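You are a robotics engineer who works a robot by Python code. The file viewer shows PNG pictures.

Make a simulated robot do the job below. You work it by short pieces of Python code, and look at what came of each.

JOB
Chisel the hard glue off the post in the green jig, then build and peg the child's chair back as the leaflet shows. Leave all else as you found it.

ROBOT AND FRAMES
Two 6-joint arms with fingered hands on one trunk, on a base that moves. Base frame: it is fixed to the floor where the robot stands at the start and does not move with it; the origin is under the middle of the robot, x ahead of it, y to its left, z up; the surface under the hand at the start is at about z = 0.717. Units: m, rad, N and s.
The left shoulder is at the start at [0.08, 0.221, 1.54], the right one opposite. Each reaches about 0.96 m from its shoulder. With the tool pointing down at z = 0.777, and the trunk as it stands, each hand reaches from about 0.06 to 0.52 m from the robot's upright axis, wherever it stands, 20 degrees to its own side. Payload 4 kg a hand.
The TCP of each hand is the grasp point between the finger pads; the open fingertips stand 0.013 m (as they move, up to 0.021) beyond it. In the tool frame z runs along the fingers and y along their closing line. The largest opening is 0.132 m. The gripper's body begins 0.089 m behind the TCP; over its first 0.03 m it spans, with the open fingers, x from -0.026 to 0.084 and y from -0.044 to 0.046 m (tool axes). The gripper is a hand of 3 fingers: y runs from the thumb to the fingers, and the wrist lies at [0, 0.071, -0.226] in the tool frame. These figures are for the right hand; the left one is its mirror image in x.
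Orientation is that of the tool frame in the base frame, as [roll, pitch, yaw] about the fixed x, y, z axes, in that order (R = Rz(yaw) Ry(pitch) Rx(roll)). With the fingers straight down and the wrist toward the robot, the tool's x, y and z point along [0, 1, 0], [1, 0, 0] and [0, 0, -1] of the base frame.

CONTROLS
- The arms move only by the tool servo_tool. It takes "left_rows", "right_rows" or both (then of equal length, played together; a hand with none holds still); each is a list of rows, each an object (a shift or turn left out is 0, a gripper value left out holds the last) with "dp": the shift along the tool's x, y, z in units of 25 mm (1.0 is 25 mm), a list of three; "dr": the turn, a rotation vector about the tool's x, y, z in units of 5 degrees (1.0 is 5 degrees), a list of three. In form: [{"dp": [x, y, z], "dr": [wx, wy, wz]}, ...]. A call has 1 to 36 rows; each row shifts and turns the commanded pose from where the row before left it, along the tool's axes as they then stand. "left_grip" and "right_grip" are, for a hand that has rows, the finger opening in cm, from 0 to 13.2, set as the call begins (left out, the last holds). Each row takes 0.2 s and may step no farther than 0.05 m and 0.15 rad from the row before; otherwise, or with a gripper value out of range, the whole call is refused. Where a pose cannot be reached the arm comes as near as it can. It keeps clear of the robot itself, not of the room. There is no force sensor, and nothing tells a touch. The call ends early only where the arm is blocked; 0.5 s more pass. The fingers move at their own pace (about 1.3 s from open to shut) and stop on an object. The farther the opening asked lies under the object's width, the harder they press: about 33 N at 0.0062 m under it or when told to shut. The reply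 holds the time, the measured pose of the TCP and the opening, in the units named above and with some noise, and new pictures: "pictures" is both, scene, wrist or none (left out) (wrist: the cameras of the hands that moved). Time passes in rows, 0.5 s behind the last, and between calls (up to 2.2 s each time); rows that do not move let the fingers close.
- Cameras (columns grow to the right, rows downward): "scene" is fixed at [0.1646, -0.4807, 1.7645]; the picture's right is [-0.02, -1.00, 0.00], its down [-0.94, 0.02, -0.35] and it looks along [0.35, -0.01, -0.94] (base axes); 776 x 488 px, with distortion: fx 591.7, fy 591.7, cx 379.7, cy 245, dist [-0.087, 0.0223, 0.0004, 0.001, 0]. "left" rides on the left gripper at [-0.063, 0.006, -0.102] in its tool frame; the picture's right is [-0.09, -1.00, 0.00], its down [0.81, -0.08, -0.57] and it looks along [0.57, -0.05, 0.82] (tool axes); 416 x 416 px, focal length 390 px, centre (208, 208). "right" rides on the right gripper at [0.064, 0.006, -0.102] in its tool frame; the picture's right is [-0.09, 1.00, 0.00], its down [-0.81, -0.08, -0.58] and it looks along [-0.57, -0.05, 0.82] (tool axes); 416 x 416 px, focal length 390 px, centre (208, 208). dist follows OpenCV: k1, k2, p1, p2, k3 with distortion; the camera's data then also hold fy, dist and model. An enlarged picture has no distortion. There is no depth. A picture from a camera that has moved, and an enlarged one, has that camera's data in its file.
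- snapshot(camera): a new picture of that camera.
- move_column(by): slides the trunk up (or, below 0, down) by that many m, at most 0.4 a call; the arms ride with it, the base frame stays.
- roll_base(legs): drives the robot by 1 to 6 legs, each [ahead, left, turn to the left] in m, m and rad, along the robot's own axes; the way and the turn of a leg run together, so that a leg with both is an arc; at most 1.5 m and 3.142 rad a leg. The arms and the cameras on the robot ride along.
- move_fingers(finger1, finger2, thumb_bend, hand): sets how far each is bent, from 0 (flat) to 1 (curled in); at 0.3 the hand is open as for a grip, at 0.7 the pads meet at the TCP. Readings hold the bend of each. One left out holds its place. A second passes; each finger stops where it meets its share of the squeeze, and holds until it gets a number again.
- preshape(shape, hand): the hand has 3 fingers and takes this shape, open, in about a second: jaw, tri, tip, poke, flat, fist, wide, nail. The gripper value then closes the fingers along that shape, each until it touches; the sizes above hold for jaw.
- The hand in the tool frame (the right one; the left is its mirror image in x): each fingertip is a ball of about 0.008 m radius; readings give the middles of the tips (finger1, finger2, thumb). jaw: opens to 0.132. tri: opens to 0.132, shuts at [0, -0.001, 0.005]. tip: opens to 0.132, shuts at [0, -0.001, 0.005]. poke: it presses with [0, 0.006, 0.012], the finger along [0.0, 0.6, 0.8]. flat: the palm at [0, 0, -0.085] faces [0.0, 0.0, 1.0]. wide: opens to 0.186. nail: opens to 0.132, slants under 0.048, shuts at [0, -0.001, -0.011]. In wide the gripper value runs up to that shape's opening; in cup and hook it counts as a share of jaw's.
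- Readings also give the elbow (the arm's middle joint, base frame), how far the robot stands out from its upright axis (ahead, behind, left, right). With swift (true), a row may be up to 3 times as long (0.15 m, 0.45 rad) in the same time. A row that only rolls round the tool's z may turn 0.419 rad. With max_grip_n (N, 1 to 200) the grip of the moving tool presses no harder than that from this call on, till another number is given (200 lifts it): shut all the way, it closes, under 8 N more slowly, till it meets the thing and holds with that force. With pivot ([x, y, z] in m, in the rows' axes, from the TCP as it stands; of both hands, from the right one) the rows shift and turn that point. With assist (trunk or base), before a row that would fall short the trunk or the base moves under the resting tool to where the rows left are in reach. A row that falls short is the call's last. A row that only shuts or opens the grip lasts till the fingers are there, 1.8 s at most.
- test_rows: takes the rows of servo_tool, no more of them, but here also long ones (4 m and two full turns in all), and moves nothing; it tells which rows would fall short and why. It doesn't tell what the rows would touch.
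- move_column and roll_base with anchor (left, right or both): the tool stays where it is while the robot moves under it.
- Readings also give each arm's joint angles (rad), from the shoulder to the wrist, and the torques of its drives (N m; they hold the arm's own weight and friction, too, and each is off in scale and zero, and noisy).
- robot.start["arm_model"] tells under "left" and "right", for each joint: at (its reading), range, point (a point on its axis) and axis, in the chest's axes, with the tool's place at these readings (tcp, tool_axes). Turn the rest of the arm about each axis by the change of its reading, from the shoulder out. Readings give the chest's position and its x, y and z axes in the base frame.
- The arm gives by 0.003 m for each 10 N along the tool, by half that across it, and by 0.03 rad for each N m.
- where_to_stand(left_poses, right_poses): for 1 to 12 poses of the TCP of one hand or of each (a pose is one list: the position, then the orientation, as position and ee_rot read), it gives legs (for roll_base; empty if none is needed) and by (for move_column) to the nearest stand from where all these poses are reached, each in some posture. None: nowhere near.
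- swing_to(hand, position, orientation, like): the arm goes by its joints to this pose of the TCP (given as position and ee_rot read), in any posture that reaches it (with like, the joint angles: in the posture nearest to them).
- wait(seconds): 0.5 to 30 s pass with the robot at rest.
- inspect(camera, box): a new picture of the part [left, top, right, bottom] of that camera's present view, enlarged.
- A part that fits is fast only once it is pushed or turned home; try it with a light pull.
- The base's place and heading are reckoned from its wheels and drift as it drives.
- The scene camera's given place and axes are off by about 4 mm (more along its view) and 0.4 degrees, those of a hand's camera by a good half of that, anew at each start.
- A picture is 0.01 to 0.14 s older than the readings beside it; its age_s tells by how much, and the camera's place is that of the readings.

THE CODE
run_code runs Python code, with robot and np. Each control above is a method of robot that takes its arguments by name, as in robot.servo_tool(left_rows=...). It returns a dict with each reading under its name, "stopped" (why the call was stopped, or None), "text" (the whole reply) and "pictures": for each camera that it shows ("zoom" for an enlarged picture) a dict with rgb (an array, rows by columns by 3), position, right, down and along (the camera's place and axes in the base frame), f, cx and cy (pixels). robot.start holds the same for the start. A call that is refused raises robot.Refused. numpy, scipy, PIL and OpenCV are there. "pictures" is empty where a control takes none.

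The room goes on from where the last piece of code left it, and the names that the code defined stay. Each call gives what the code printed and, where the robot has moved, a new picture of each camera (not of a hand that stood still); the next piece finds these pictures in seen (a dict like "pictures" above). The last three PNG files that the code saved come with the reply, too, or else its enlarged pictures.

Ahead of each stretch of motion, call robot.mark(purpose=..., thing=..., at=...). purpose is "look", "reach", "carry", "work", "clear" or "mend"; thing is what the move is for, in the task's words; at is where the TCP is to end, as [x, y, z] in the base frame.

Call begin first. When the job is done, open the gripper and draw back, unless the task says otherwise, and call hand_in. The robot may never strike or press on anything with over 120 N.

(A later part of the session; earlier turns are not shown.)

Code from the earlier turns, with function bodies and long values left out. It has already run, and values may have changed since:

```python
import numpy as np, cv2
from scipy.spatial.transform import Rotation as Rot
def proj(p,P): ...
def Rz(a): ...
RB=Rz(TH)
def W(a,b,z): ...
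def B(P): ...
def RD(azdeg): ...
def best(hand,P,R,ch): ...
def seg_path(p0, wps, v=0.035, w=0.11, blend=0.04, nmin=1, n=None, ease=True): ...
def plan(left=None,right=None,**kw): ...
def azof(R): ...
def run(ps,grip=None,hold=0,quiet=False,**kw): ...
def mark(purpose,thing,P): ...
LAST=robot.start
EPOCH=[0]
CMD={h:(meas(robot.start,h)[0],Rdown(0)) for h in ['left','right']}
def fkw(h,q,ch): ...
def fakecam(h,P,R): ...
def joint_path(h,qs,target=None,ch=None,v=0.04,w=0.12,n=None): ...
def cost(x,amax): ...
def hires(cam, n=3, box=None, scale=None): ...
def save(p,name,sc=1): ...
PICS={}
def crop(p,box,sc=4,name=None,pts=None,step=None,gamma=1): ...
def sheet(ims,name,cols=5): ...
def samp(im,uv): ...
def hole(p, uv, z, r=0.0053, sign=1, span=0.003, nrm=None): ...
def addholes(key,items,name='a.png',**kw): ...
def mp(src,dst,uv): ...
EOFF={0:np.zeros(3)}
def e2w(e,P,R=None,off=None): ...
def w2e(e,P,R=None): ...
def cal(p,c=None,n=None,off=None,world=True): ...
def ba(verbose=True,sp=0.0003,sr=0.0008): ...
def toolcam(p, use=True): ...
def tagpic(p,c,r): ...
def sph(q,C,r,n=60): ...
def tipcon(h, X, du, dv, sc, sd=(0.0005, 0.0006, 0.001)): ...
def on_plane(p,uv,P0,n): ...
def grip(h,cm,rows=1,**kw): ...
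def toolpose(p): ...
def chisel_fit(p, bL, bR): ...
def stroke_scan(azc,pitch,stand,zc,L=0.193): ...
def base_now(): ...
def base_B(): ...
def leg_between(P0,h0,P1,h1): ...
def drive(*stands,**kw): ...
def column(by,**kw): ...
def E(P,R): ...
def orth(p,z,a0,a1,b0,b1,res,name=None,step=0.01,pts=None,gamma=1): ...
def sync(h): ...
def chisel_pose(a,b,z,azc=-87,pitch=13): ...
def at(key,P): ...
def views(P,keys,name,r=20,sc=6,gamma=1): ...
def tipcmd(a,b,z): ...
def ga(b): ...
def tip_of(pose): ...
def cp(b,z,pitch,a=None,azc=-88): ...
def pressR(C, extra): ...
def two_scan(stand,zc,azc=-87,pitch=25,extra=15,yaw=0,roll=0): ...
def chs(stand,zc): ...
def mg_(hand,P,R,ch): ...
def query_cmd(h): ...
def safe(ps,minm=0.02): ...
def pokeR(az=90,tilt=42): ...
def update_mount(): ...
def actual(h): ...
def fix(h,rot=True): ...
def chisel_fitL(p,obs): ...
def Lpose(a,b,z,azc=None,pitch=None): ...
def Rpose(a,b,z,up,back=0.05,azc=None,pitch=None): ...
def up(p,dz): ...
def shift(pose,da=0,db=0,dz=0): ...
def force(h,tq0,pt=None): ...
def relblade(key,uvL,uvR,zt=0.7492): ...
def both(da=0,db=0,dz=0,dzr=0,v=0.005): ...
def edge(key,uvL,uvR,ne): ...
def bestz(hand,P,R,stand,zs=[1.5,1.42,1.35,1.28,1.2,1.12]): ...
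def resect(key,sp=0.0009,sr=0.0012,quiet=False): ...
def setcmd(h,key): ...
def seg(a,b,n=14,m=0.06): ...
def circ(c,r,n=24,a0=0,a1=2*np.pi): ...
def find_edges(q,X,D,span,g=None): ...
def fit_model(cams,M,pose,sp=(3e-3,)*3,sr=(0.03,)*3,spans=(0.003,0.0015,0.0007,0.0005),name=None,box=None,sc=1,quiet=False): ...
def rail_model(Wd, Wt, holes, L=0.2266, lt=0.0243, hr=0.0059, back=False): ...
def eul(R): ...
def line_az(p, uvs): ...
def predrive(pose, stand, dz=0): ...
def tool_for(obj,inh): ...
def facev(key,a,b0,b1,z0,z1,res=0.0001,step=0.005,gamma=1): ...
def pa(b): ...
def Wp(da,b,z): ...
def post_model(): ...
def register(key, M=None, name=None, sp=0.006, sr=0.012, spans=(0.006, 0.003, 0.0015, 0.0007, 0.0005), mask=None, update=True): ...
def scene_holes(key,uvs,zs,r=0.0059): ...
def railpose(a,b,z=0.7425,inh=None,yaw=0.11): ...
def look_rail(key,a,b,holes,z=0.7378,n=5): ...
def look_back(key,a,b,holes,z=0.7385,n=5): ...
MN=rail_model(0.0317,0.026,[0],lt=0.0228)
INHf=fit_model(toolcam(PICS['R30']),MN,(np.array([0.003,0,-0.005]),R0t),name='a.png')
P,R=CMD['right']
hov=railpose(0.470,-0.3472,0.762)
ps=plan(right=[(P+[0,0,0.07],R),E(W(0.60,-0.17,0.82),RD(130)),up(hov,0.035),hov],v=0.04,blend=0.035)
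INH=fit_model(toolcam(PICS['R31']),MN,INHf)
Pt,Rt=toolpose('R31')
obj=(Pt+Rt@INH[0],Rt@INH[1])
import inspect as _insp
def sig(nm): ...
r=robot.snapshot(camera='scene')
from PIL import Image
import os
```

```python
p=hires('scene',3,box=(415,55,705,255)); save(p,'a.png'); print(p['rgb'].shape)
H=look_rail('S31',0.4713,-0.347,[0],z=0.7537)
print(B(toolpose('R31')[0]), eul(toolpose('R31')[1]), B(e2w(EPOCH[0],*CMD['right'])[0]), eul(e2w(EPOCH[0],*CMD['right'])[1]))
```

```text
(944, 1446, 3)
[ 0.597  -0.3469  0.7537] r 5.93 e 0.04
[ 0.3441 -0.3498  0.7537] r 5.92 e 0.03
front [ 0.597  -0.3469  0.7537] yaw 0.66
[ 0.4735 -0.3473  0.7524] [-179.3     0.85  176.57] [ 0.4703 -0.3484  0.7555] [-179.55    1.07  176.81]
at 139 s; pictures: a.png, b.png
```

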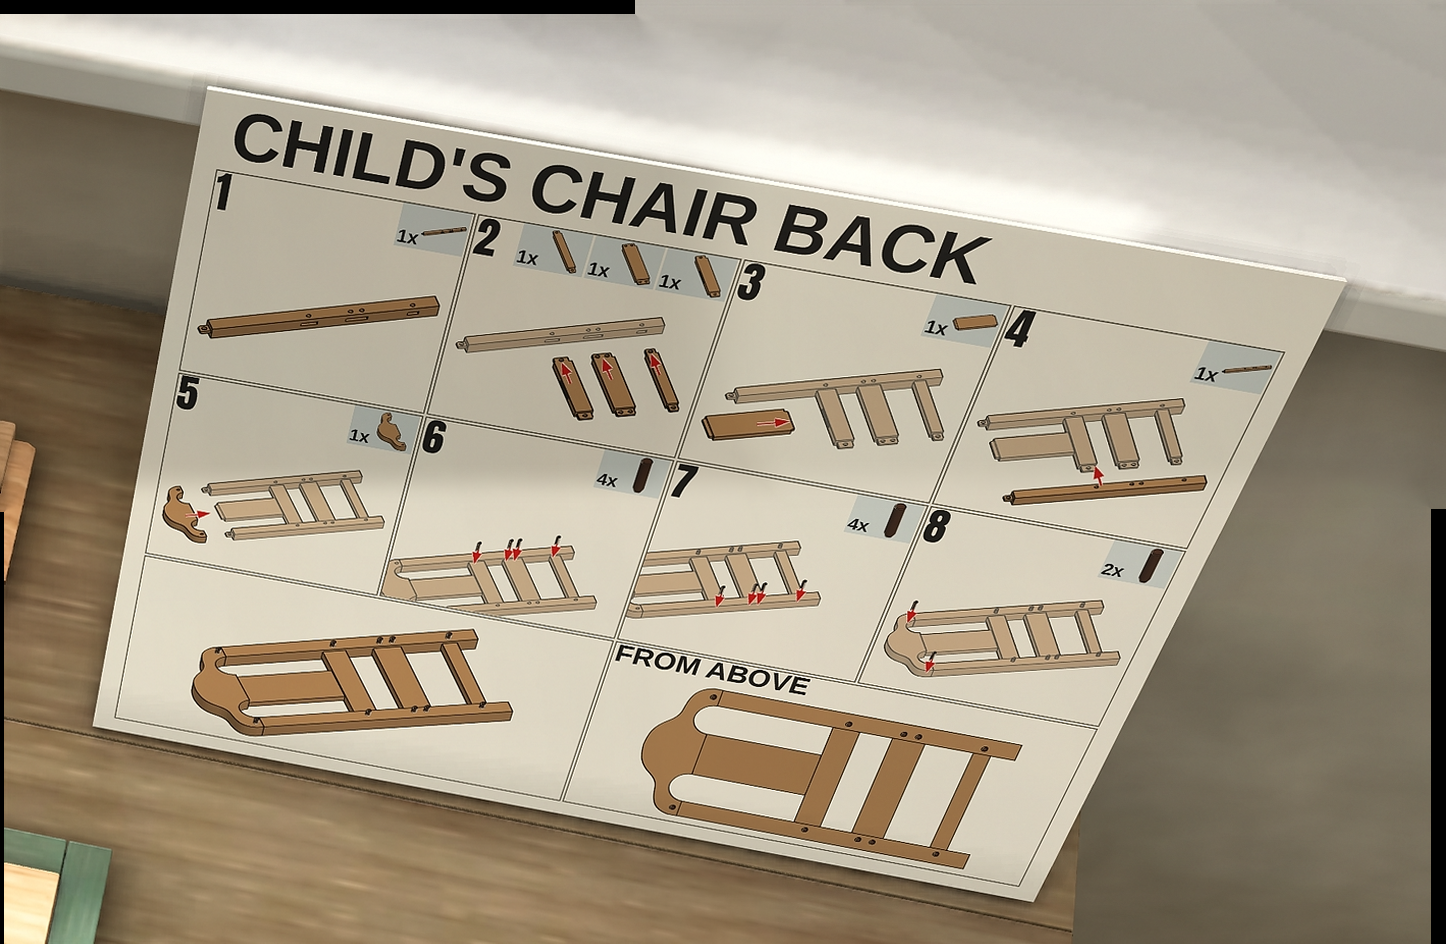

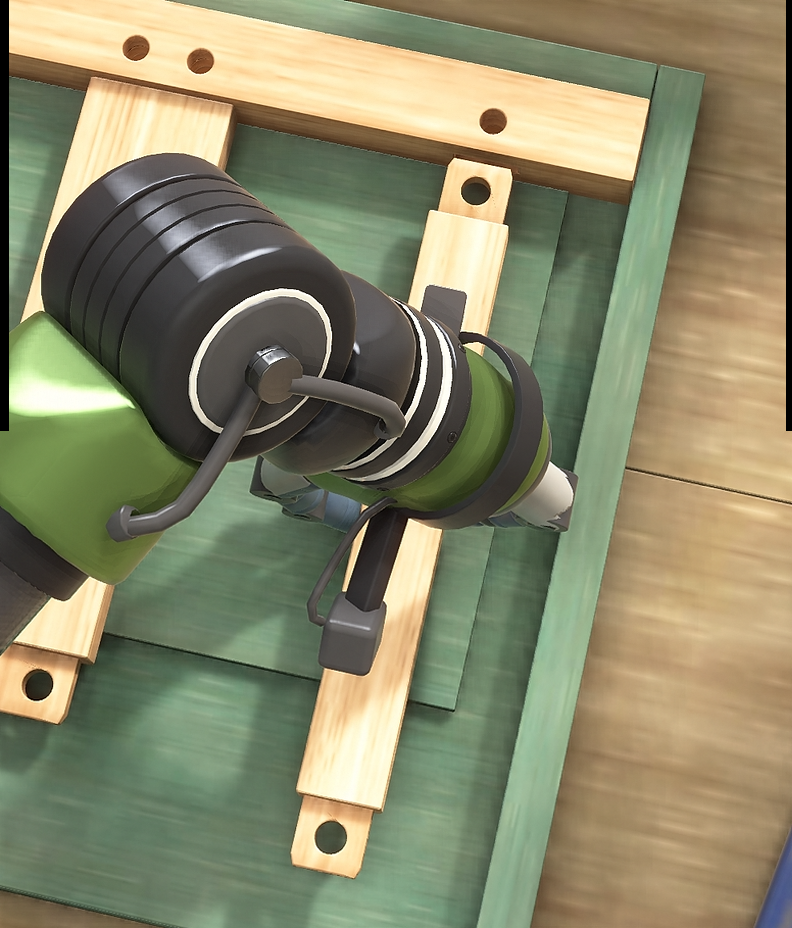

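```python
def turn(pose,dyaw=0,dpitch=0,droll=0,about=None):
    # turn (deg) about bench axes z, b, a through a point (present frame), default TCP
    Q0=Rz(-EOFF[EPOCH[0]][2])@RB
    Q=Q0@Rot.from_euler('xyz',[droll,dpitch,dyaw],degrees=True).as_matrix()@Q0.T
    c=pose[0] if about is None else about
    return (c+Q@(pose[0]-c),Q@pose[1])
t=turn(shift(CMD['right'],0.003,0.001,-0.016),dyaw=-0.5,dpitch=0.2)
mark('carry','narrow rail',t[0])
ps=plan(right=[t],v=0.008); safe(ps); run(ps)
PICS['R32']=hires('right',2)
H=look_rail('S32',0.474,-0.347,[0])
print(B(toolpose('R32')[0]), eul(toolpose('R32')[1]))
tp=toolpose('R32'); pose0=(tp[0]+tp[1]@INH[0],tp[1]@INH[1])
o=fit_model(cal('R32'),MN,pose0,name='a.png'); print(B(o[0]),eul(o[1]))
```

```text
right rows 4 err 0.0000 margin (0.62, 4, 0) dq 0.02 elbow z 0.97 q [ 0.93 -0.07  1.75 -0.56 -1.36 -2.04]
right B [ 0.4765 -0.3485  0.7376] az 90.6 err mm [ 1.8  1.7 -1.9] deg [0.11 0.13 0.31] w 0.028 q [ 0.92 -0.08  1.76 -0.56 -1.36 -2.04]
t 139.8 stopped None chest z 1.344 base [0.0066, 0.0498, 0.193]
[ 0.6005 -0.3471  0.7378] r 5.94 e 0.04
[ 0.3472 -0.3479  0.7378] r 5.92 e 0.04
front [ 0.6005 -0.3471  0.7378] yaw 0.17
[ 0.4761 -0.3454  0.7366] [-179.82    0.81  176.79]
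fit: med [0.055] mm, good [95], moved [ 0.33  0.03 -0.02] [-0.32  0.17 -0.  ]
[ 0.4741 -0.345   0.743 ] [-0.04 -0.16  0.82]
at 140 s; pictures: scene, right, b.png, a.png
```

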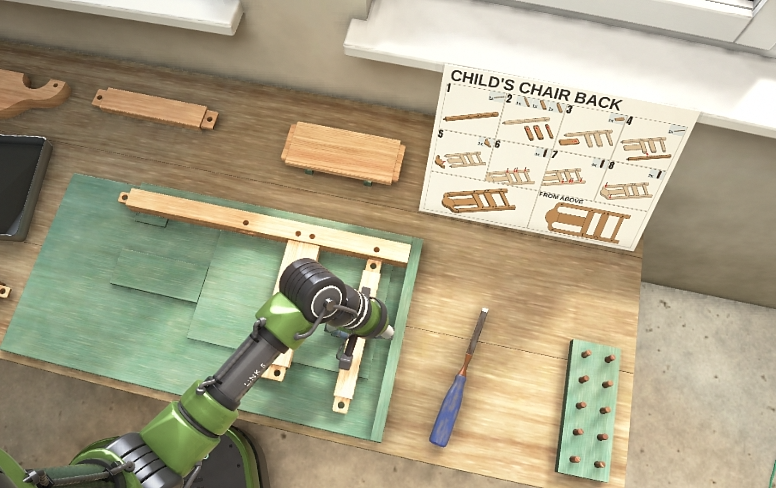

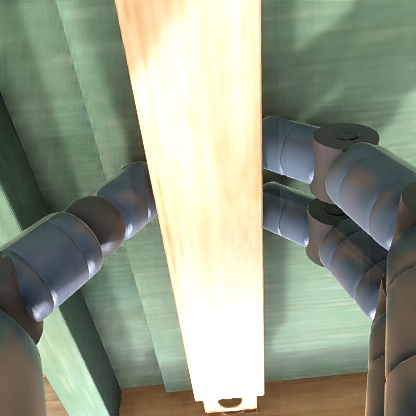

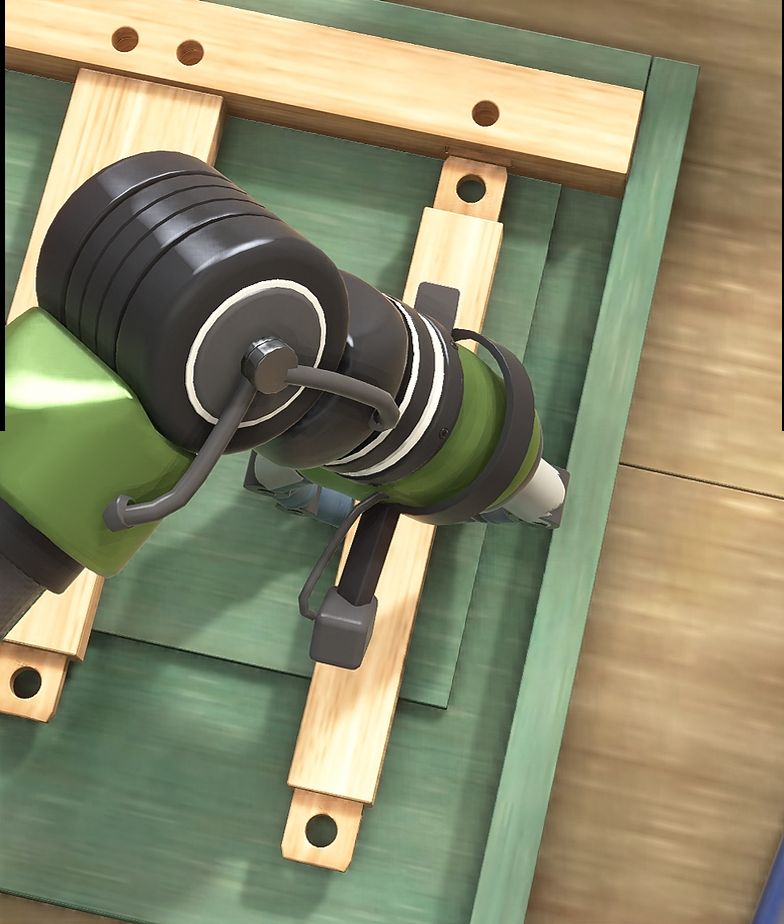

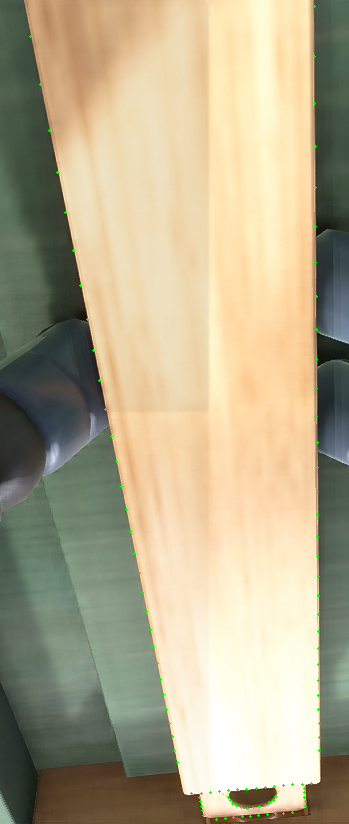

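```python
tq0=np.array(LAST['right_joint torques'])
t=shift(CMD['right'],0.0305,0.0004,0.0)
mark('work','narrow rail',t[0])
ps=plan(right=[t],v=0.005); safe(ps); run(ps)
print(force('right',tq0))
H=look_back('S33',0.502,-0.347,[0])
```

```text
right rows 8 err 0.0000 margin (0.63, 4, 7) dq 0.01 elbow z 0.97 q [ 0.89 -0.    1.68 -0.57 -1.38 -2.01]
right B [ 0.4989 -0.3492  0.7355] az 90.5 err mm [-6.3  0.5 -4. ] deg [0.05 0.64 0.25] w 0.0287 q [ 0.89 -0.01  1.68 -0.57 -1.38 -2.02]
t 141.9 stopped None chest z 1.3428 base [0.0067, 0.0498, 0.193]
(array([-18.5,  -1.4,   0.6]), array([-4.6 , 10.99,  2.7 ,  2.37,  3.35,  1.66]))
[ 0.3738 -0.3473  0.7385] r 7.33 e 0.15
at 142 s; pictures: scene, right, b.png
```

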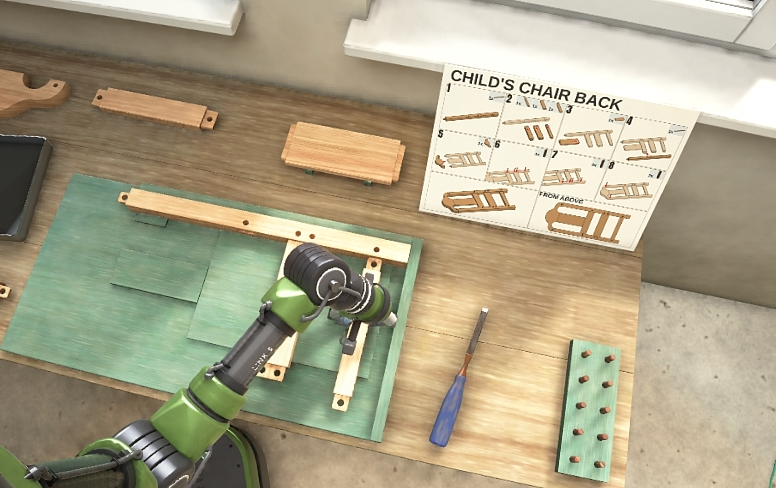

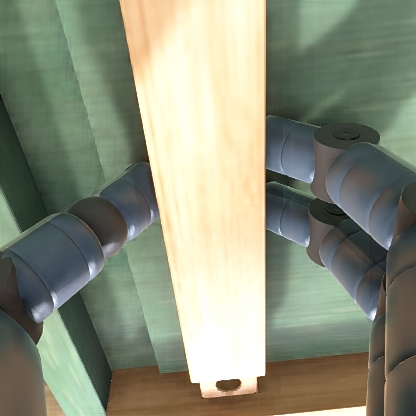

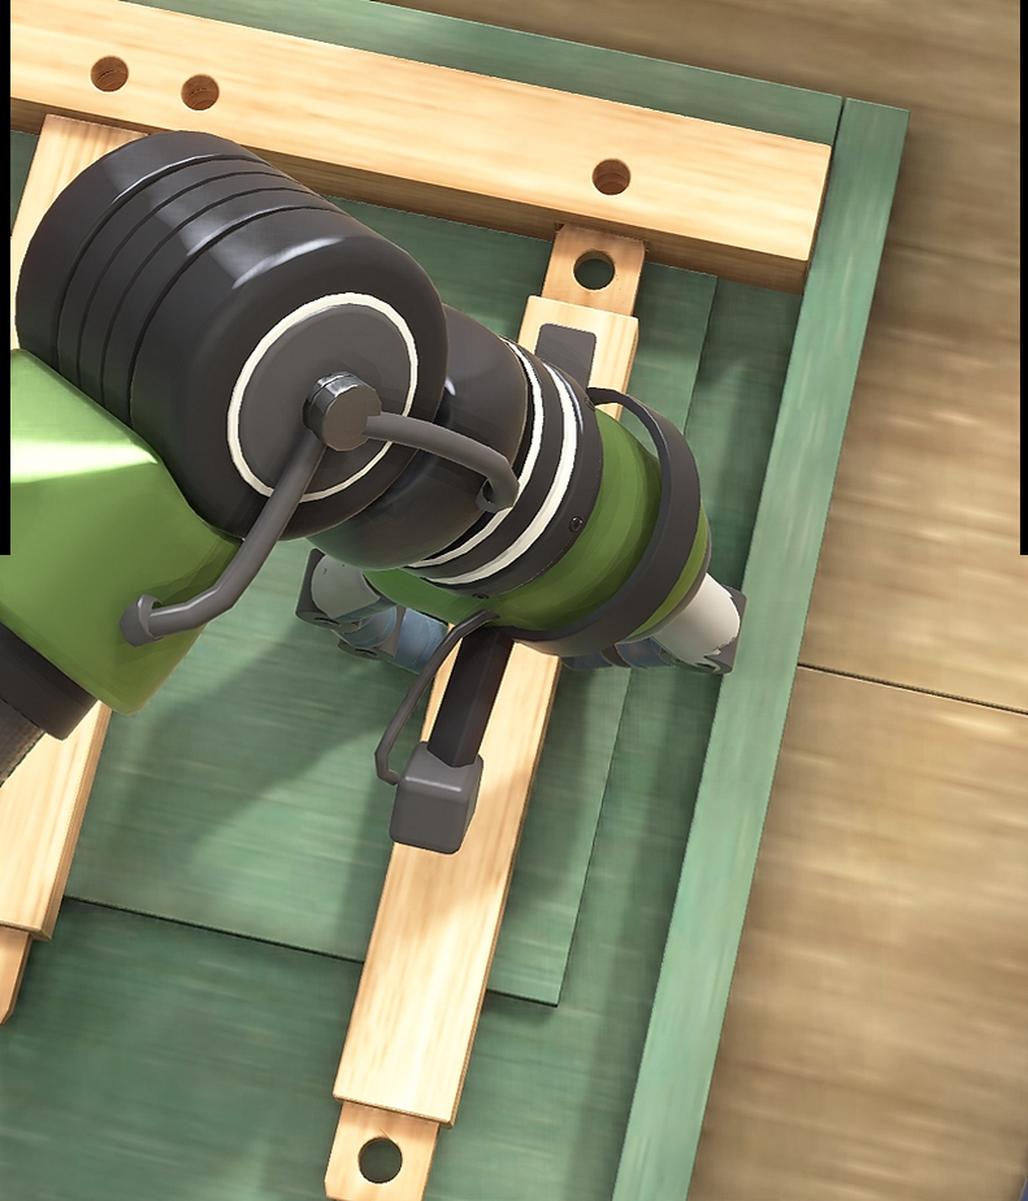

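```python
PICS['R33']=hires('right',2)
H=look_rail('S33',0.479,-0.347,[0])
tp=toolpose('R33'); print(B(tp[0]),eul(tp[1]))
pose0=(W(0.479,-0.345,0.743),RB@Rz(0.01))
o=fit_model(cal('R33'),MN,pose0,name='a.png'); print(B(o[0]),eul(o[1]))
uv=at('S33',np.array([W(0.615,-0.347,0.738)]))[0]
c=crop(PICS['S33'],(uv[0]-70,uv[1]-60,uv[0]+70,uv[1]+70),sc=6); c.save('b.png')
uv=proj(cal('R33'),np.array([W(0.615,-0.345,0.735)]))[0]; print(uv)
p=hires('right',4,box=(180,360,280,416),scale=6); save(p,'c.png')
```

```text
[ 0.604  -0.3471  0.7378] r 5.96 e 0.04
[ 0.3509 -0.3462  0.7378] r 5.90 e 0.04
front [ 0.604  -0.3471  0.7378] yaw -0.22
[ 0.4976 -0.3472  0.7365] [-179.83    0.26  176.76]
fit: med [0.046] mm, good [84], moved [-1.88 -0.82  0.53] [ 0.15 -0.21 -0.99]
[ 0.4771 -0.3458  0.7435] [-0.42 -0.21  0.15]
[460.5024 772.6767]
at 142 s; pictures: a.png, b.png
```

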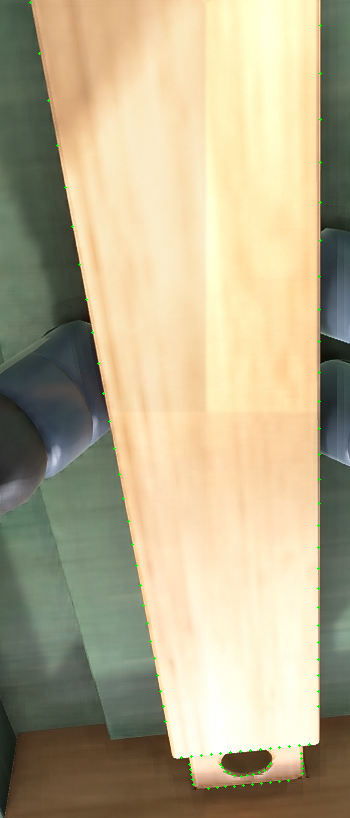

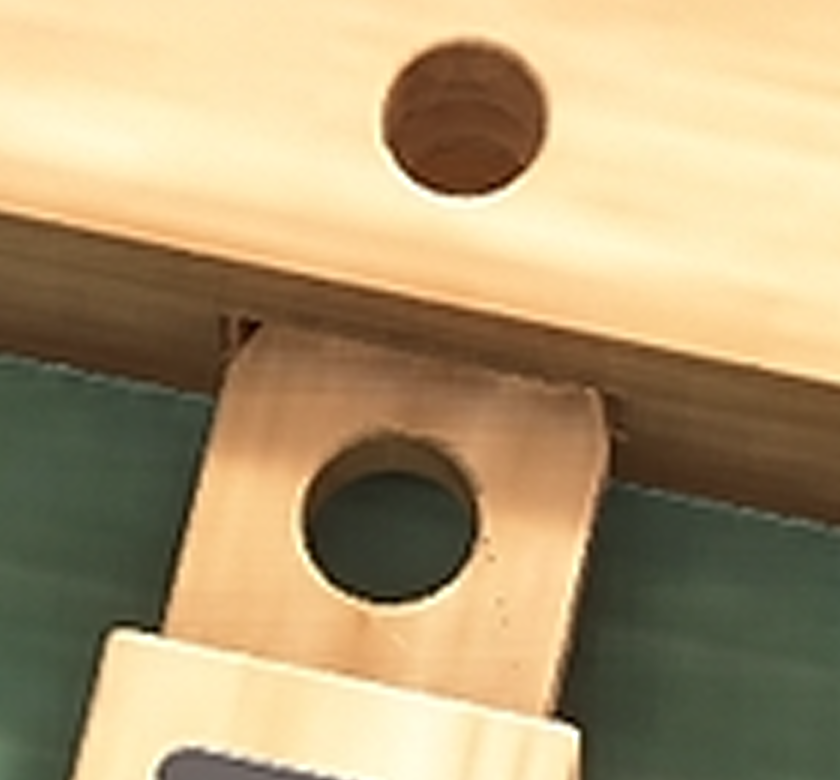

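View /workdir/runs/start0/c.png

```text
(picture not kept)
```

```python
I1=facev('S33',0.6156,-0.375,-0.32,0.715,0.755,res=0.0001,gamma=0.7)
I2=facev('R33',0.6156,-0.375,-0.32,0.715,0.755,res=0.0001,gamma=0.6)
I3=facev('R31',0.6156,-0.375,-0.32,0.715,0.755,res=0.0001,gamma=0.6)
I4=facev('S32',0.6156,-0.375,-0.32,0.715,0.755,res=0.0001,gamma=0.7)
I5=facev('R32',0.6156,-0.375,-0.32,0.715,0.755,res=0.0001,gamma=0.6)
I6=facev('S29',0.6156,-0.375,-0.32,0.715,0.755,res=0.0001,gamma=0.7)
sheet([I1,I2,I3,I4,I5,I6],'a.png',3)
```

```text
at 142 s; pictures: a.png
```

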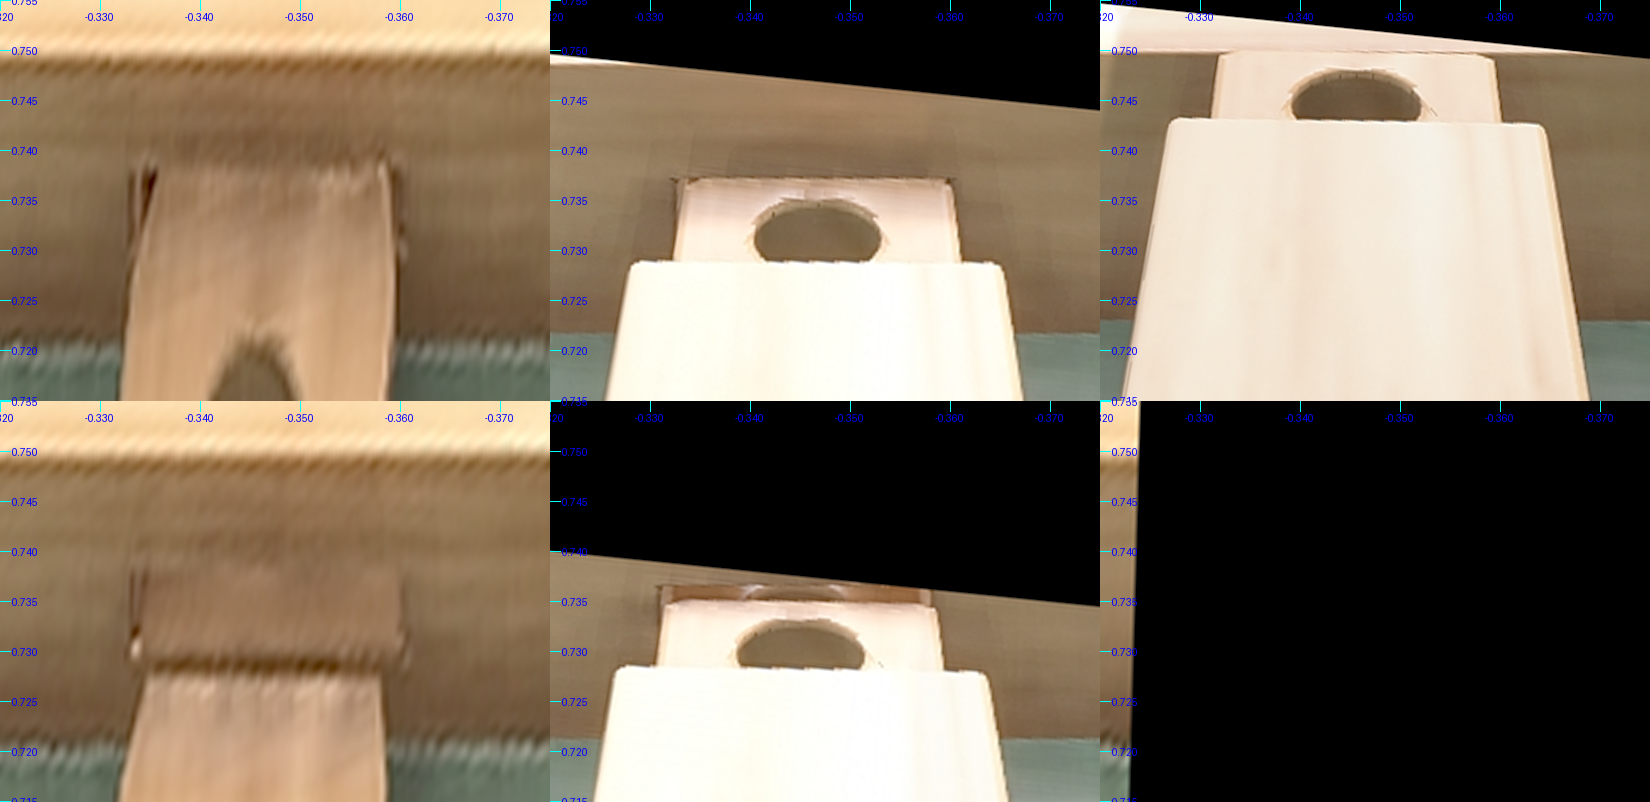

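```python
print({k:v for k,v in LAST.items() if 'right' in k and k not in ('pictures',)})
t=turn(shift(CMD['right'],-0.010,0,0.0),dpitch=1.8)
mark('mend','narrow rail',t[0])
ps=plan(right=[t],v=0.005); safe(ps); run(ps)
print(force('right',tq0))
PICS['R34']=hires('right',2)
H=look_rail('S34',0.477,-0.347,[0])
tp=toolpose('R34'); print(B(tp[0]),eul(tp[1]))
o=fit_model(cal('R34'),MN,o); print(B(o[0]),eul(o[1]))
sheet([facev(k,0.6156,-0.375,-0.32,0.715,0.755,res=0.00007,gamma=0.7) for k in ('S34','R34')],'a.png',2)
```

```text
{'right_position': [0.403, -0.4565, 0.7355], 'right_ee_rot': [3.085, 0.004, 2.913], 'right_width': 0.0287, 'right_shape': 'jaw', 'right_bend': [0.62, 0.62, 0.62], 'right_fingertips': [[0.0125, 0.0218, 0.0051], [-0.0116, 0.0223, 0.0057], [-0.0002, -0.0195, 0.0023]], 'right_joint angles': [0.892, -0.012, 0.0, 1.684, -0.572, -1.381, -2.016], 'right_joint torques': [-4.58, 18.04, 0.14, 10.24, 1.89, 3.47, 1.71], 'right_elbow': [0.1543, -0.1776, 0.9658], "right joints allow a turn about the tool's z of": [1.047, -0.873]}
right rows 4 err 0.0000 margin (0.6, 4, 3) dq 0.02 elbow z 0.97 q [ 0.89  0.    1.67 -0.58 -1.4  -2.02]
right B [ 0.4993 -0.3475  0.7372] az 90.4 err mm [ 4.1  2.3 -2.3] deg [-0.12 -0.01  0.25] w 0.0287 q [ 0.88 -0.01  1.69 -0.58 -1.4  -2.02]
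t 143.2 stopped None chest z 1.3446 base [0.0067, 0.0498, 0.193]
(array([-0.2, -0.9, -3.6]), array([-0.17,  2.1 ,  0.98,  0.12, -0.03, -0.02]))
[ 0.6038 -0.3458  0.7378] r 5.93 e 0.04
[ 0.351  -0.3454  0.7378] r 5.92 e 0.03
front [ 0.6038 -0.3458  0.7378] yaw -0.10
[ 0.4987 -0.3446  0.7375] [-179.81   -1.02  176.86]
fit: med [0.05] mm, good [90], moved [2.35 2.62 1.18] [-0.68  0.81  0.18]
[ 0.4795 -0.3432  0.7447] [-0.24  0.59 -0.52]
at 143 s; pictures: scene, b.png, a.png
```

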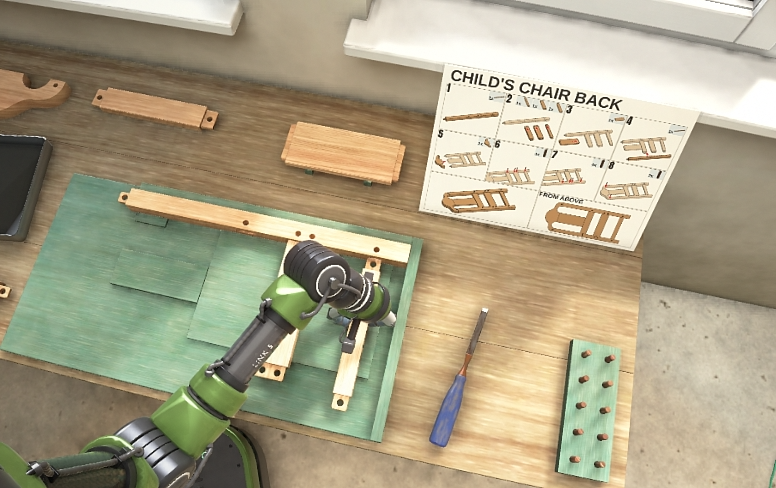

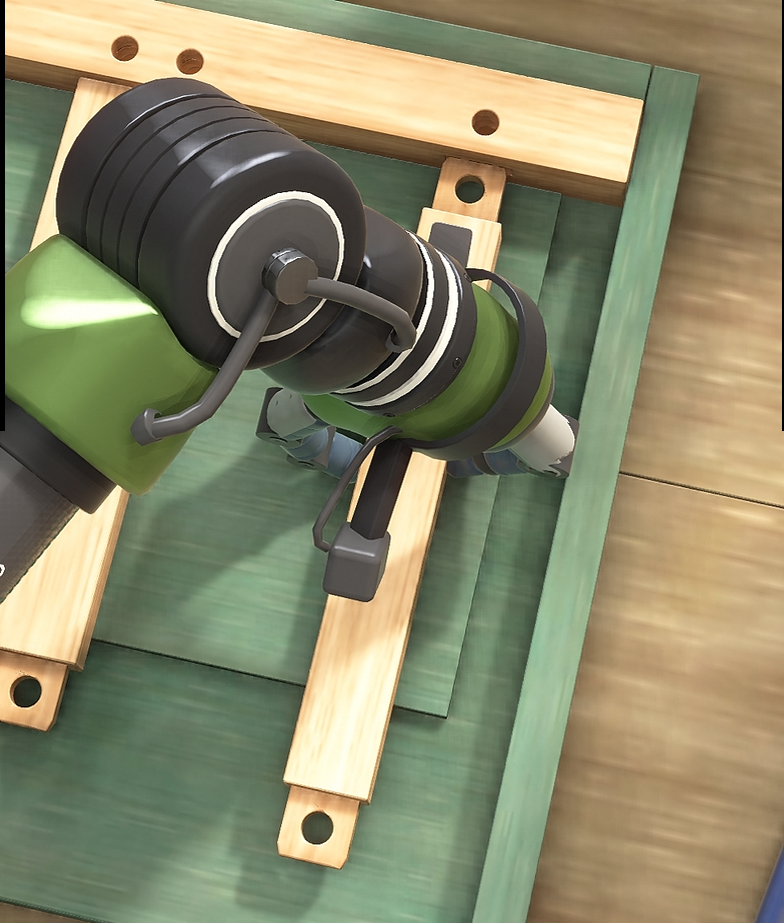

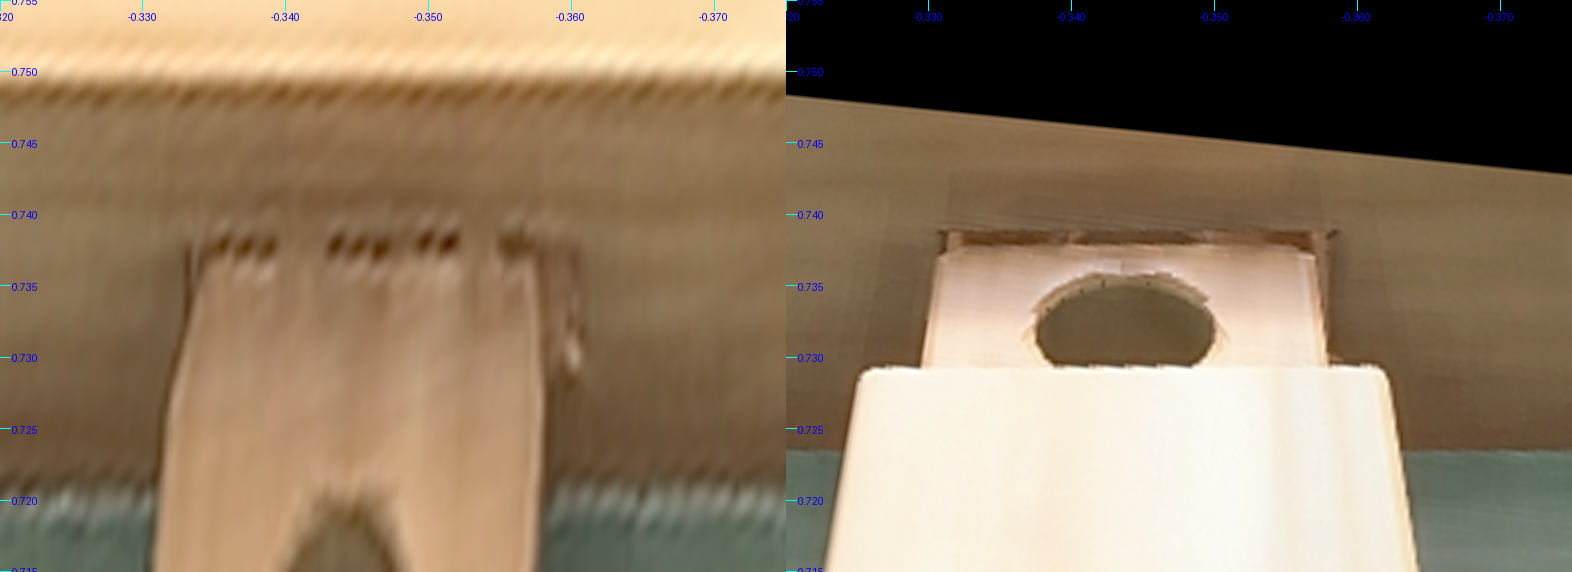

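```python
t=shift(CMD['right'],0.012,-0.0012,-0.0003)
mark('work','narrow rail',shift(t,0.018)[0])
ps=plan(right=[t],v=0.005); safe(ps); run(ps)
F=force('right',tq0); print(F)
H=look_back('S35',0.486,-0.347,[0])
if H[0][0]>0.356 and F[0][0]>-10:
    t=turn(shift(CMD['right'],0.3755-H[0][0]+0.0025,-0.0003,0),dpitch=-0.8)
    ps=plan(right=[t],v=0.006); safe(ps); run(ps)
    print(force('right',tq0)); H=look_back('S35',0.502,-0.347,[0])
```

```text
right rows 4 err 0.0000 margin (0.61, 4, 3) dq 0.01 elbow z 0.97 q [ 0.88  0.02  1.65 -0.58 -1.4  -2.01]
right B [ 0.5083 -0.3501  0.7365] az 90.5 err mm [ 1.2  0.8 -2.7] deg [-0.06  0.1   0.31] w 0.0289 q [ 0.88  0.02  1.65 -0.59 -1.4  -2.01]
t 144.5 stopped None chest z 1.3434 base [0.0065, 0.0498, 0.193]
(array([-2.8,  0.8,  0.1]), array([-0.42,  3.43, -0.29,  0.13,  0.47,  0.22]))
[ 0.3614 -0.3491  0.7385] r 5.92 e 0.03
right rows 5 err 0.0000 margin (0.61, 4, 2) dq 0.01 elbow z 0.97 q [ 0.87  0.06  1.61 -0.58 -1.4  -1.99]
right B [ 0.5233 -0.3491  0.7372] az 90.2 err mm [-0.5  2.  -2. ] deg [0.05 0.27 0.02] w 0.029 q [ 0.86  0.05  1.61 -0.58 -1.4  -1.99]
t 145.9 stopped None chest z 1.3439 base [0.0065, 0.0498, 0.193]
(array([-6.3, -0.8,  1.2]), array([-1.68,  4.65, -0.14,  0.89,  0.97,  0.57]))
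[ 0.3758 -0.3473  0.7385] r 5.91 e 0.04
at 146 s; pictures: scene, right, b.png
```

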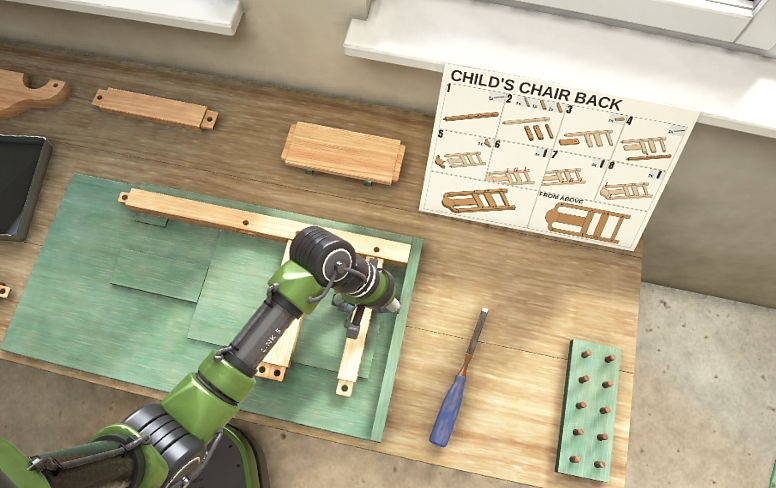

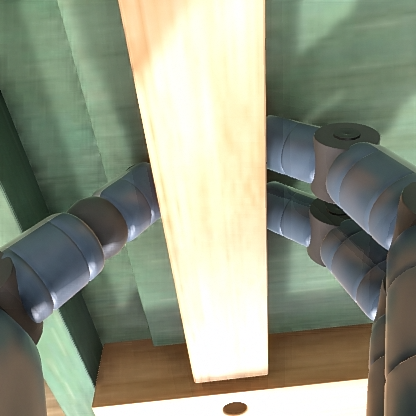

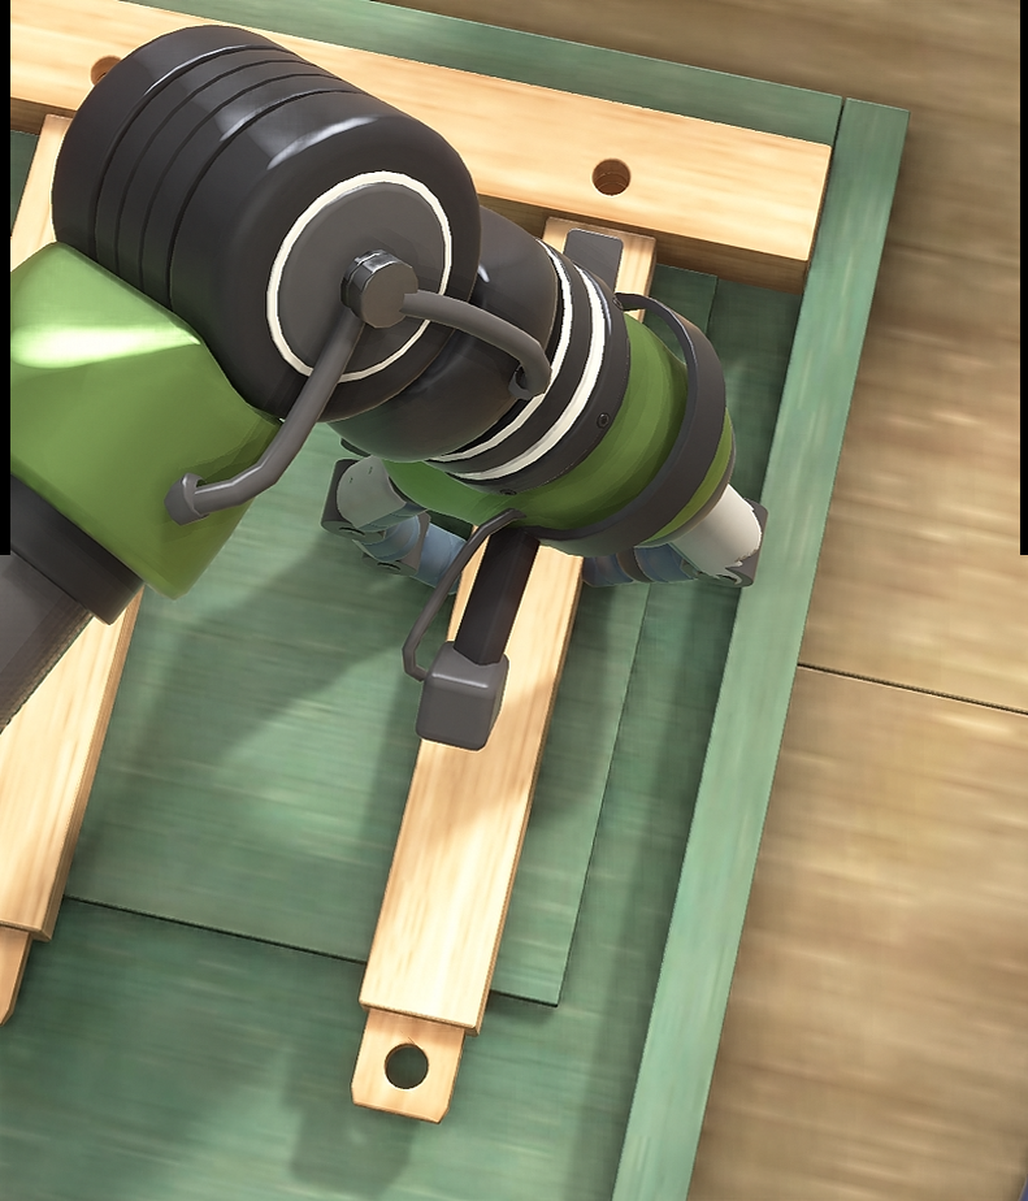

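```python
print('left q',LAST['left_joint angles'],'right q',LAST['right_joint angles'], base_B())
Z=(0,0.25,-35); Q2=(0,-0.25,40)
for zc in (1.25,1.3,1.35,1.42):
    print('zc',zc)
    print(' L pick med', [mg_('left',W(0.847,0.1825,z),RD(180),chs(Z,zc)) for z in (0.722,0.80)])
    print(' L ins med', [mg_('left',W(a,-0.097,z),RD(-90),chs(Q2,zc)) for a,z in ((0.47,0.78),(0.47,0.74),(0.505,0.74))])
    print(' R pick splat', [mg_('right',W(0.82,-0.235,z),RD(180),chs(Q2,zc)) for z in (0.728,0.80)])
    print(' R ins splat', [mg_('right',W(0.502,b,z),RD(180),chs(Q2,zc)) for b,z in ((0.06,0.78),(0.06,0.74),(0.035,0.74))])
    print(' L ins splat az0', [mg_('left',W(0.502,b,z),RD(0),chs(Q2,zc)) for b,z in ((0.06,0.78),(0.06,0.74),(0.035,0.74))])
print(best('right',W(0.82,-0.235,0.728),RD(180),chs(Q2,1.35)))
print(best('right',W(0.502,0.05,0.74),RD(180),chs(Q2,1.35)))
print(best('left',W(0.847,0.1825,0.722),RD(180),chs(Z,1.25)))
print(best('left',W(0.47,-0.097,0.74),RD(-90),chs(Q2,1.35)))
am=robot.start['arm_model']
for h in ('left','right'): print(h,[j['range'] for j in am[h]['joints']] if isinstance(am[h],dict) and 'joints' in am[h] else am[h])
```

```text
left q [-0.056, -0.115, 0.0, 2.133, -0.412, -1.442, -2.555] right q [0.864, 0.051, 0.0, 1.614, -0.583, -1.398, -1.99] (np.float64(-0.0048), np.float64(0.0551), 24.35)
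zc 1.25
 L pick med ['0.29(-2.7)', '0.22(-2.8)']
 L ins med ['0.07(-1.6)', '0.15(-1.5)', '0.22(-1.4)']
 R pick splat ['0.13(-2.9)', '0.10(-2.9)']
 R ins splat ['0.41(-2.2)', '0.50(-2.1)', '0.50(-2.2)']
 L ins splat az0 ['    --    ', '    --    ', '    --    ']
zc 1.3
 L pick med ['0.37(-2.6)', '0.26(-2.7)']
 L ins med ['0.17(-1.5)', '0.26(-1.4)', '0.34(-1.3)']
 R pick splat ['0.17(-2.8)', '0.12(-2.9)']
 R ins splat ['0.52(-2.1)', '0.62(-2.0)', '0.61(-2.1)']
 L ins splat az0 ['0.02(-0.1)', '    --    ', '    --    ']
zc 1.35
 L pick med ['    --    ', '0.32(-2.7)']
 L ins med ['0.29(-1.4)', '0.39(-1.3)', '0.48(-1.2)']
 R pick splat ['0.22(-2.8)', '0.15(-2.9)']
 R ins splat ['0.64(-2.0)', '0.74(-2.0)', '0.73(-2.0)']
 L ins splat az0 ['    --    ', '    --    ', '    --    ']
zc 1.42
 L pick med ['    --    ', '    --    ']
 L ins med ['0.49(-1.2)', '    --    ', '    --    ']
 R pick splat ['    --    ', '0.22(-2.8)']
 R ins splat ['0.81(-1.9)', '0.92(-1.8)', '0.91(-1.9)']
 L ins splat az0 ['    --    ', '    --    ', '    --    ']
[(array([ 0.4607,  0.5537,  0.    ,  0.833 , -0.2316, -0.7192, -2.7827]), np.float64(0.2192568935820587))]
[(array([-0.377 ,  0.2537,  0.    ,  1.3324, -0.6302, -1.2743, -1.9744]), np.float64(0.732874343039875))]
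[(array([ 0.2796,  0.7155,  0.    ,  0.8323, -0.2728, -0.8976, -2.7125]), np.float64(0.28942018734802))]
[(array([-0.9478,  0.5655,  0.    ,  0.8518, -0.6714, -1.6127, -1.2831]), np.float64(0.39447689658851526))]
left {'at': [-0.48206, 0.83636, 0.0, 0.45553, 0.32114, -1.91253, 0.49236], 'range': [[-1.8675, 1.8675], [-1.15192, 2.16421], [0.0, 0.0], [0.03491, 2.56563], [-2.86234, 2.86234], [-2.00713, 2.00713], [-3.00197, 3.00197]], 'point': [[0.0752, 0.2231, 0.1037], [0.0755, 0.223, 0.0], [0.1497, 0.1842, -0.0751], [0.3453, 0.0819, -0.2221], [0.4294, 0.0378, -0.2884], [0.6277, -0.0659, -0.3518], [0.583, -0.066, -0.4056]], 'axis': [[-0.0029, 0.0014, 1.0], [-0.4636, -0.886, -0.0001], [0.0, 0.0, 0.0], [-0.4636, -0.886, -0.0001], [-0.8526, 0.4461, 0.2723], [-0.3638, -0.8806, 0.3036], [0.6392, 0.001, 0.769]], 'slides': [False, False, False, False, False, False, False], 'tcp': [0.558, -0.0662, -0.5777], 'tool_axes': [[0.0004, 1.0, -0.0016], [1.0, -0.0004, 0.0046], [0.0046, -0.0016, -1.0]]}
right {'at': [0.50807, 0.30473, 0.0, 1.10322, -0.35291, -2.01376, -0.5599], 'range': [[-1.8675, 1.8675], [-1.15192, 2.16421], [0.0, 0.0], [0.03491, 2.56563], [-2.86234, 2.86234], [-2.00713, 2.00713], [-3.00197, 3.00197]], 'point': [[0.0752, -0.2185, 0.1043], [0.0755, -0.2187, 0.0007], [0.1053, -0.2352, -0.1065], [0.2064, -0.2915, -0.3452], [0.2956, -0.3411, -0.4], [0.4962, -0.4528, -0.437], [0.4515, -0.4529, -0.4908]], 'axis': [[0.0029, -0.0014, -1.0], [-0.4865, -0.8737, -0.0002], [0.0, 0.0, 0.0], [-0.4865, -0.8737, -0.0002], [0.8626, -0.4803, -0.1589], [-0.4085, -0.8466, 0.3411], [-0.6393, -0.0013, -0.7689]], 'slides': [False, False, False, False, False, False, False], 'tcp': [0.4265, -0.4532, -0.6629], 'tool_axes': [[0.0002, 1.0, -0.0019], [1.0, -0.0002, 0.0045], [0.0045, -0.0019, -1.0]]}
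at 146 s; pictures: none, as the robot has not moved
```

```python
print({k:v for k,v in LAST.items() if k not in('pictures','text') and 'left' not in k and 'right' not in k})
for zc in (1.344,1.32):
  for hd in (-35,-42,-50):
    print(zc,hd,[ (b0,[mg_('left',W(0.847,0.1825,z),RD(180),chs((0,b0,hd),zc)) for z in (0.723,0.80)]) for b0 in (0.15,0.2,0.25,0.3)])
for st in [(0,-0.25,40),(0,-0.25,35),(0,-0.2,35),(0,-0.3,40),(0,-0.3,35),(0,-0.25,30)]:
  for zc in (1.344,1.32):
    print(st,zc,[mg_('left',W(a,-0.097,z),RD(-90),chs(st,zc)) for a,z in ((0.47,0.79),(0.47,0.74),(0.505,0.74))],[mg_('right',W(0.82,-0.235,z),RD(180),chs(st,zc)) for z in (0.728,0.80)])
```

```text
{'stopped': None, 't': 145.9, 'robot x, y, heading': [0.0065, 0.0498, 0.193], 'stands out': [0.523, 0.29, 0.319, 0.643], 'chest position': [0.0075, 0.0452, 1.3439], 'chest axes': [[0.982, 0.1891, -0.0006], [-0.1891, 0.982, -0.0001], [0.0006, 0.0003, 1.0]]}
1.344 -35 [(0.15, ['0.16(-2.8)', '0.08(-2.9)']), (0.2, ['0.27(-2.6)', '0.19(-2.8)']), (0.25, ['    --    ', '0.31(-2.7)']), (0.3, ['    --    ', '0.45(-2.6)'])]
1.344 -42 [(0.15, ['0.07(-2.9)', '0.02(-3.0)']), (0.2, ['0.22(-2.8)', '0.13(-2.9)']), (0.25, ['0.39(-2.6)', '0.25(-2.8)']), (0.3, ['    --    ', '0.36(-2.6)'])]
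1.344 -50 [(0.15, ['    --    ', '    --    ']), (0.2, ['0.12(-2.9)', '0.07(-2.9)']), (0.25, ['0.26(-2.7)', '0.18(-2.8)']), (0.3, ['0.42(-2.6)', '0.29(-2.7)'])]
1.32 -35 [(0.15, ['0.12(-2.9)', '0.07(-2.9)']), (0.2, ['0.26(-2.7)', '0.17(-2.8)']), (0.25, ['0.30(-2.5)', '0.28(-2.7)']), (0.3, ['    --    ', '0.40(-2.6)'])]
1.32 -42 [(0.15, ['0.05(-2.9)', '0.02(-3.0)']), (0.2, ['0.18(-2.8)', '0.12(-2.9)']), (0.25, ['0.32(-2.7)', '0.22(-2.8)']), (0.3, ['0.43(-2.5)', '0.33(-2.7)'])]
1.32 -50 [(0.15, ['    --    ', '    --    ']), (0.2, ['0.10(-2.9)', '0.06(-2.9)']), (0.25, ['0.23(-2.8)', '0.16(-2.8)']), (0.3, ['0.36(-2.6)', '0.26(-2.7)'])]
(0, -0.25, 40) 1.344 ['0.25(-1.4)', '0.38(-1.3)', '0.49(-1.2)'] ['0.21(-2.8)', '0.15(-2.9)']
(0, -0.25, 40) 1.32 ['0.19(-1.4)', '0.31(-1.3)', '0.40(-1.3)'] ['0.19(-2.8)', '0.13(-2.9)']
(0, -0.25, 35) 1.344 ['0.21(-1.4)', '0.33(-1.3)', '0.42(-1.3)'] ['0.27(-2.7)', '0.19(-2.8)']
(0, -0.25, 35) 1.32 ['0.15(-1.5)', '0.27(-1.4)', '0.34(-1.3)'] ['0.23(-2.8)', '0.17(-2.8)']
(0, -0.2, 35) 1.344 ['0.18(-1.3)', '0.31(-1.2)', '0.42(-1.2)'] ['0.13(-2.9)', '0.08(-2.9)']
(0, -0.2, 35) 1.32 ['0.12(-1.4)', '0.24(-1.3)', '0.33(-1.2)'] ['0.11(-2.9)', '0.07(-2.9)']
(0, -0.3, 40) 1.344 ['0.29(-1.5)', '0.41(-1.4)', '0.50(-1.3)'] ['0.35(-2.7)', '0.26(-2.7)']
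(0, -0.3, 40) 1.32 ['0.23(-1.5)', '0.35(-1.4)', '0.43(-1.4)'] ['0.31(-2.7)', '0.24(-2.8)']
(0, -0.3, 35) 1.344 ['0.25(-1.5)', '0.37(-1.4)', '0.44(-1.3)'] ['0.42(-2.6)', '0.30(-2.7)']
(0, -0.3, 35) 1.32 ['0.20(-1.5)', '0.31(-1.4)', '0.37(-1.4)'] ['0.36(-2.6)', '0.27(-2.7)']
(0, -0.25, 30) 1.344 ['0.17(-1.4)', '0.29(-1.3)', '0.36(-1.3)'] ['0.33(-2.7)', '0.22(-2.8)']
(0, -0.25, 30) 1.32 ['0.12(-1.5)', '0.23(-1.4)', '0.30(-1.3)'] ['0.28(-2.7)', '0.20(-2.8)']
at 146 s; pictures: none, as the robot has not moved
```

```python
Z=(0,0.25,-45); Q2=(0,-0.28,37)
wait_r=predrive((W(0.60,-0.42,0.85),RD(160)),Q2)
print(B(wait_r[0]),azof(wait_r[1]))
c=shift(CMD['right'],-0.001,0.001,0)
mark('clear','narrow rail',wait_r[0])
CMD_=dict(CMD)
p1=[c,c]
ps={'right':p1+seg_path(c,[up(c,0.06),wait_r],v=0.035,blend=0.04)}
safe(ps)
run(ps,grip={'right':4.6})
H=look_back('S36',0.502,-0.347,[0]); H=look_back('S36',0.502,-0.2126,[0.0135,-0.0135])
```

```text
[ 0.5507 -0.2153  0.85  ] 147.62984087270326
right rows 15 err 0.0000 margin (0.23, 5, 14) dq 0.07 elbow z 0.97 q [ 0.59 -0.07  2.07 -0.26 -1.35 -2.77]
right B [ 0.5532 -0.2132  0.8486] az 147.7 err mm [ 2.5  2.2 -1.4] deg [0.35 0.23 0.04] w 0.0454 q [ 0.59 -0.08  2.08 -0.26 -1.35 -2.77]
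t 149.3 stopped None chest z 1.3435 base [0.0066, 0.0498, 0.193]
[ 0.3755 -0.343   0.7385] r 5.91 e 0.03
[ 0.3752 -0.2007  0.7385] r 5.92 e 0.03
[ 0.3754 -0.2276  0.7385] r 5.91 e 0.02
at 149 s; pictures: scene, right, b.png
```

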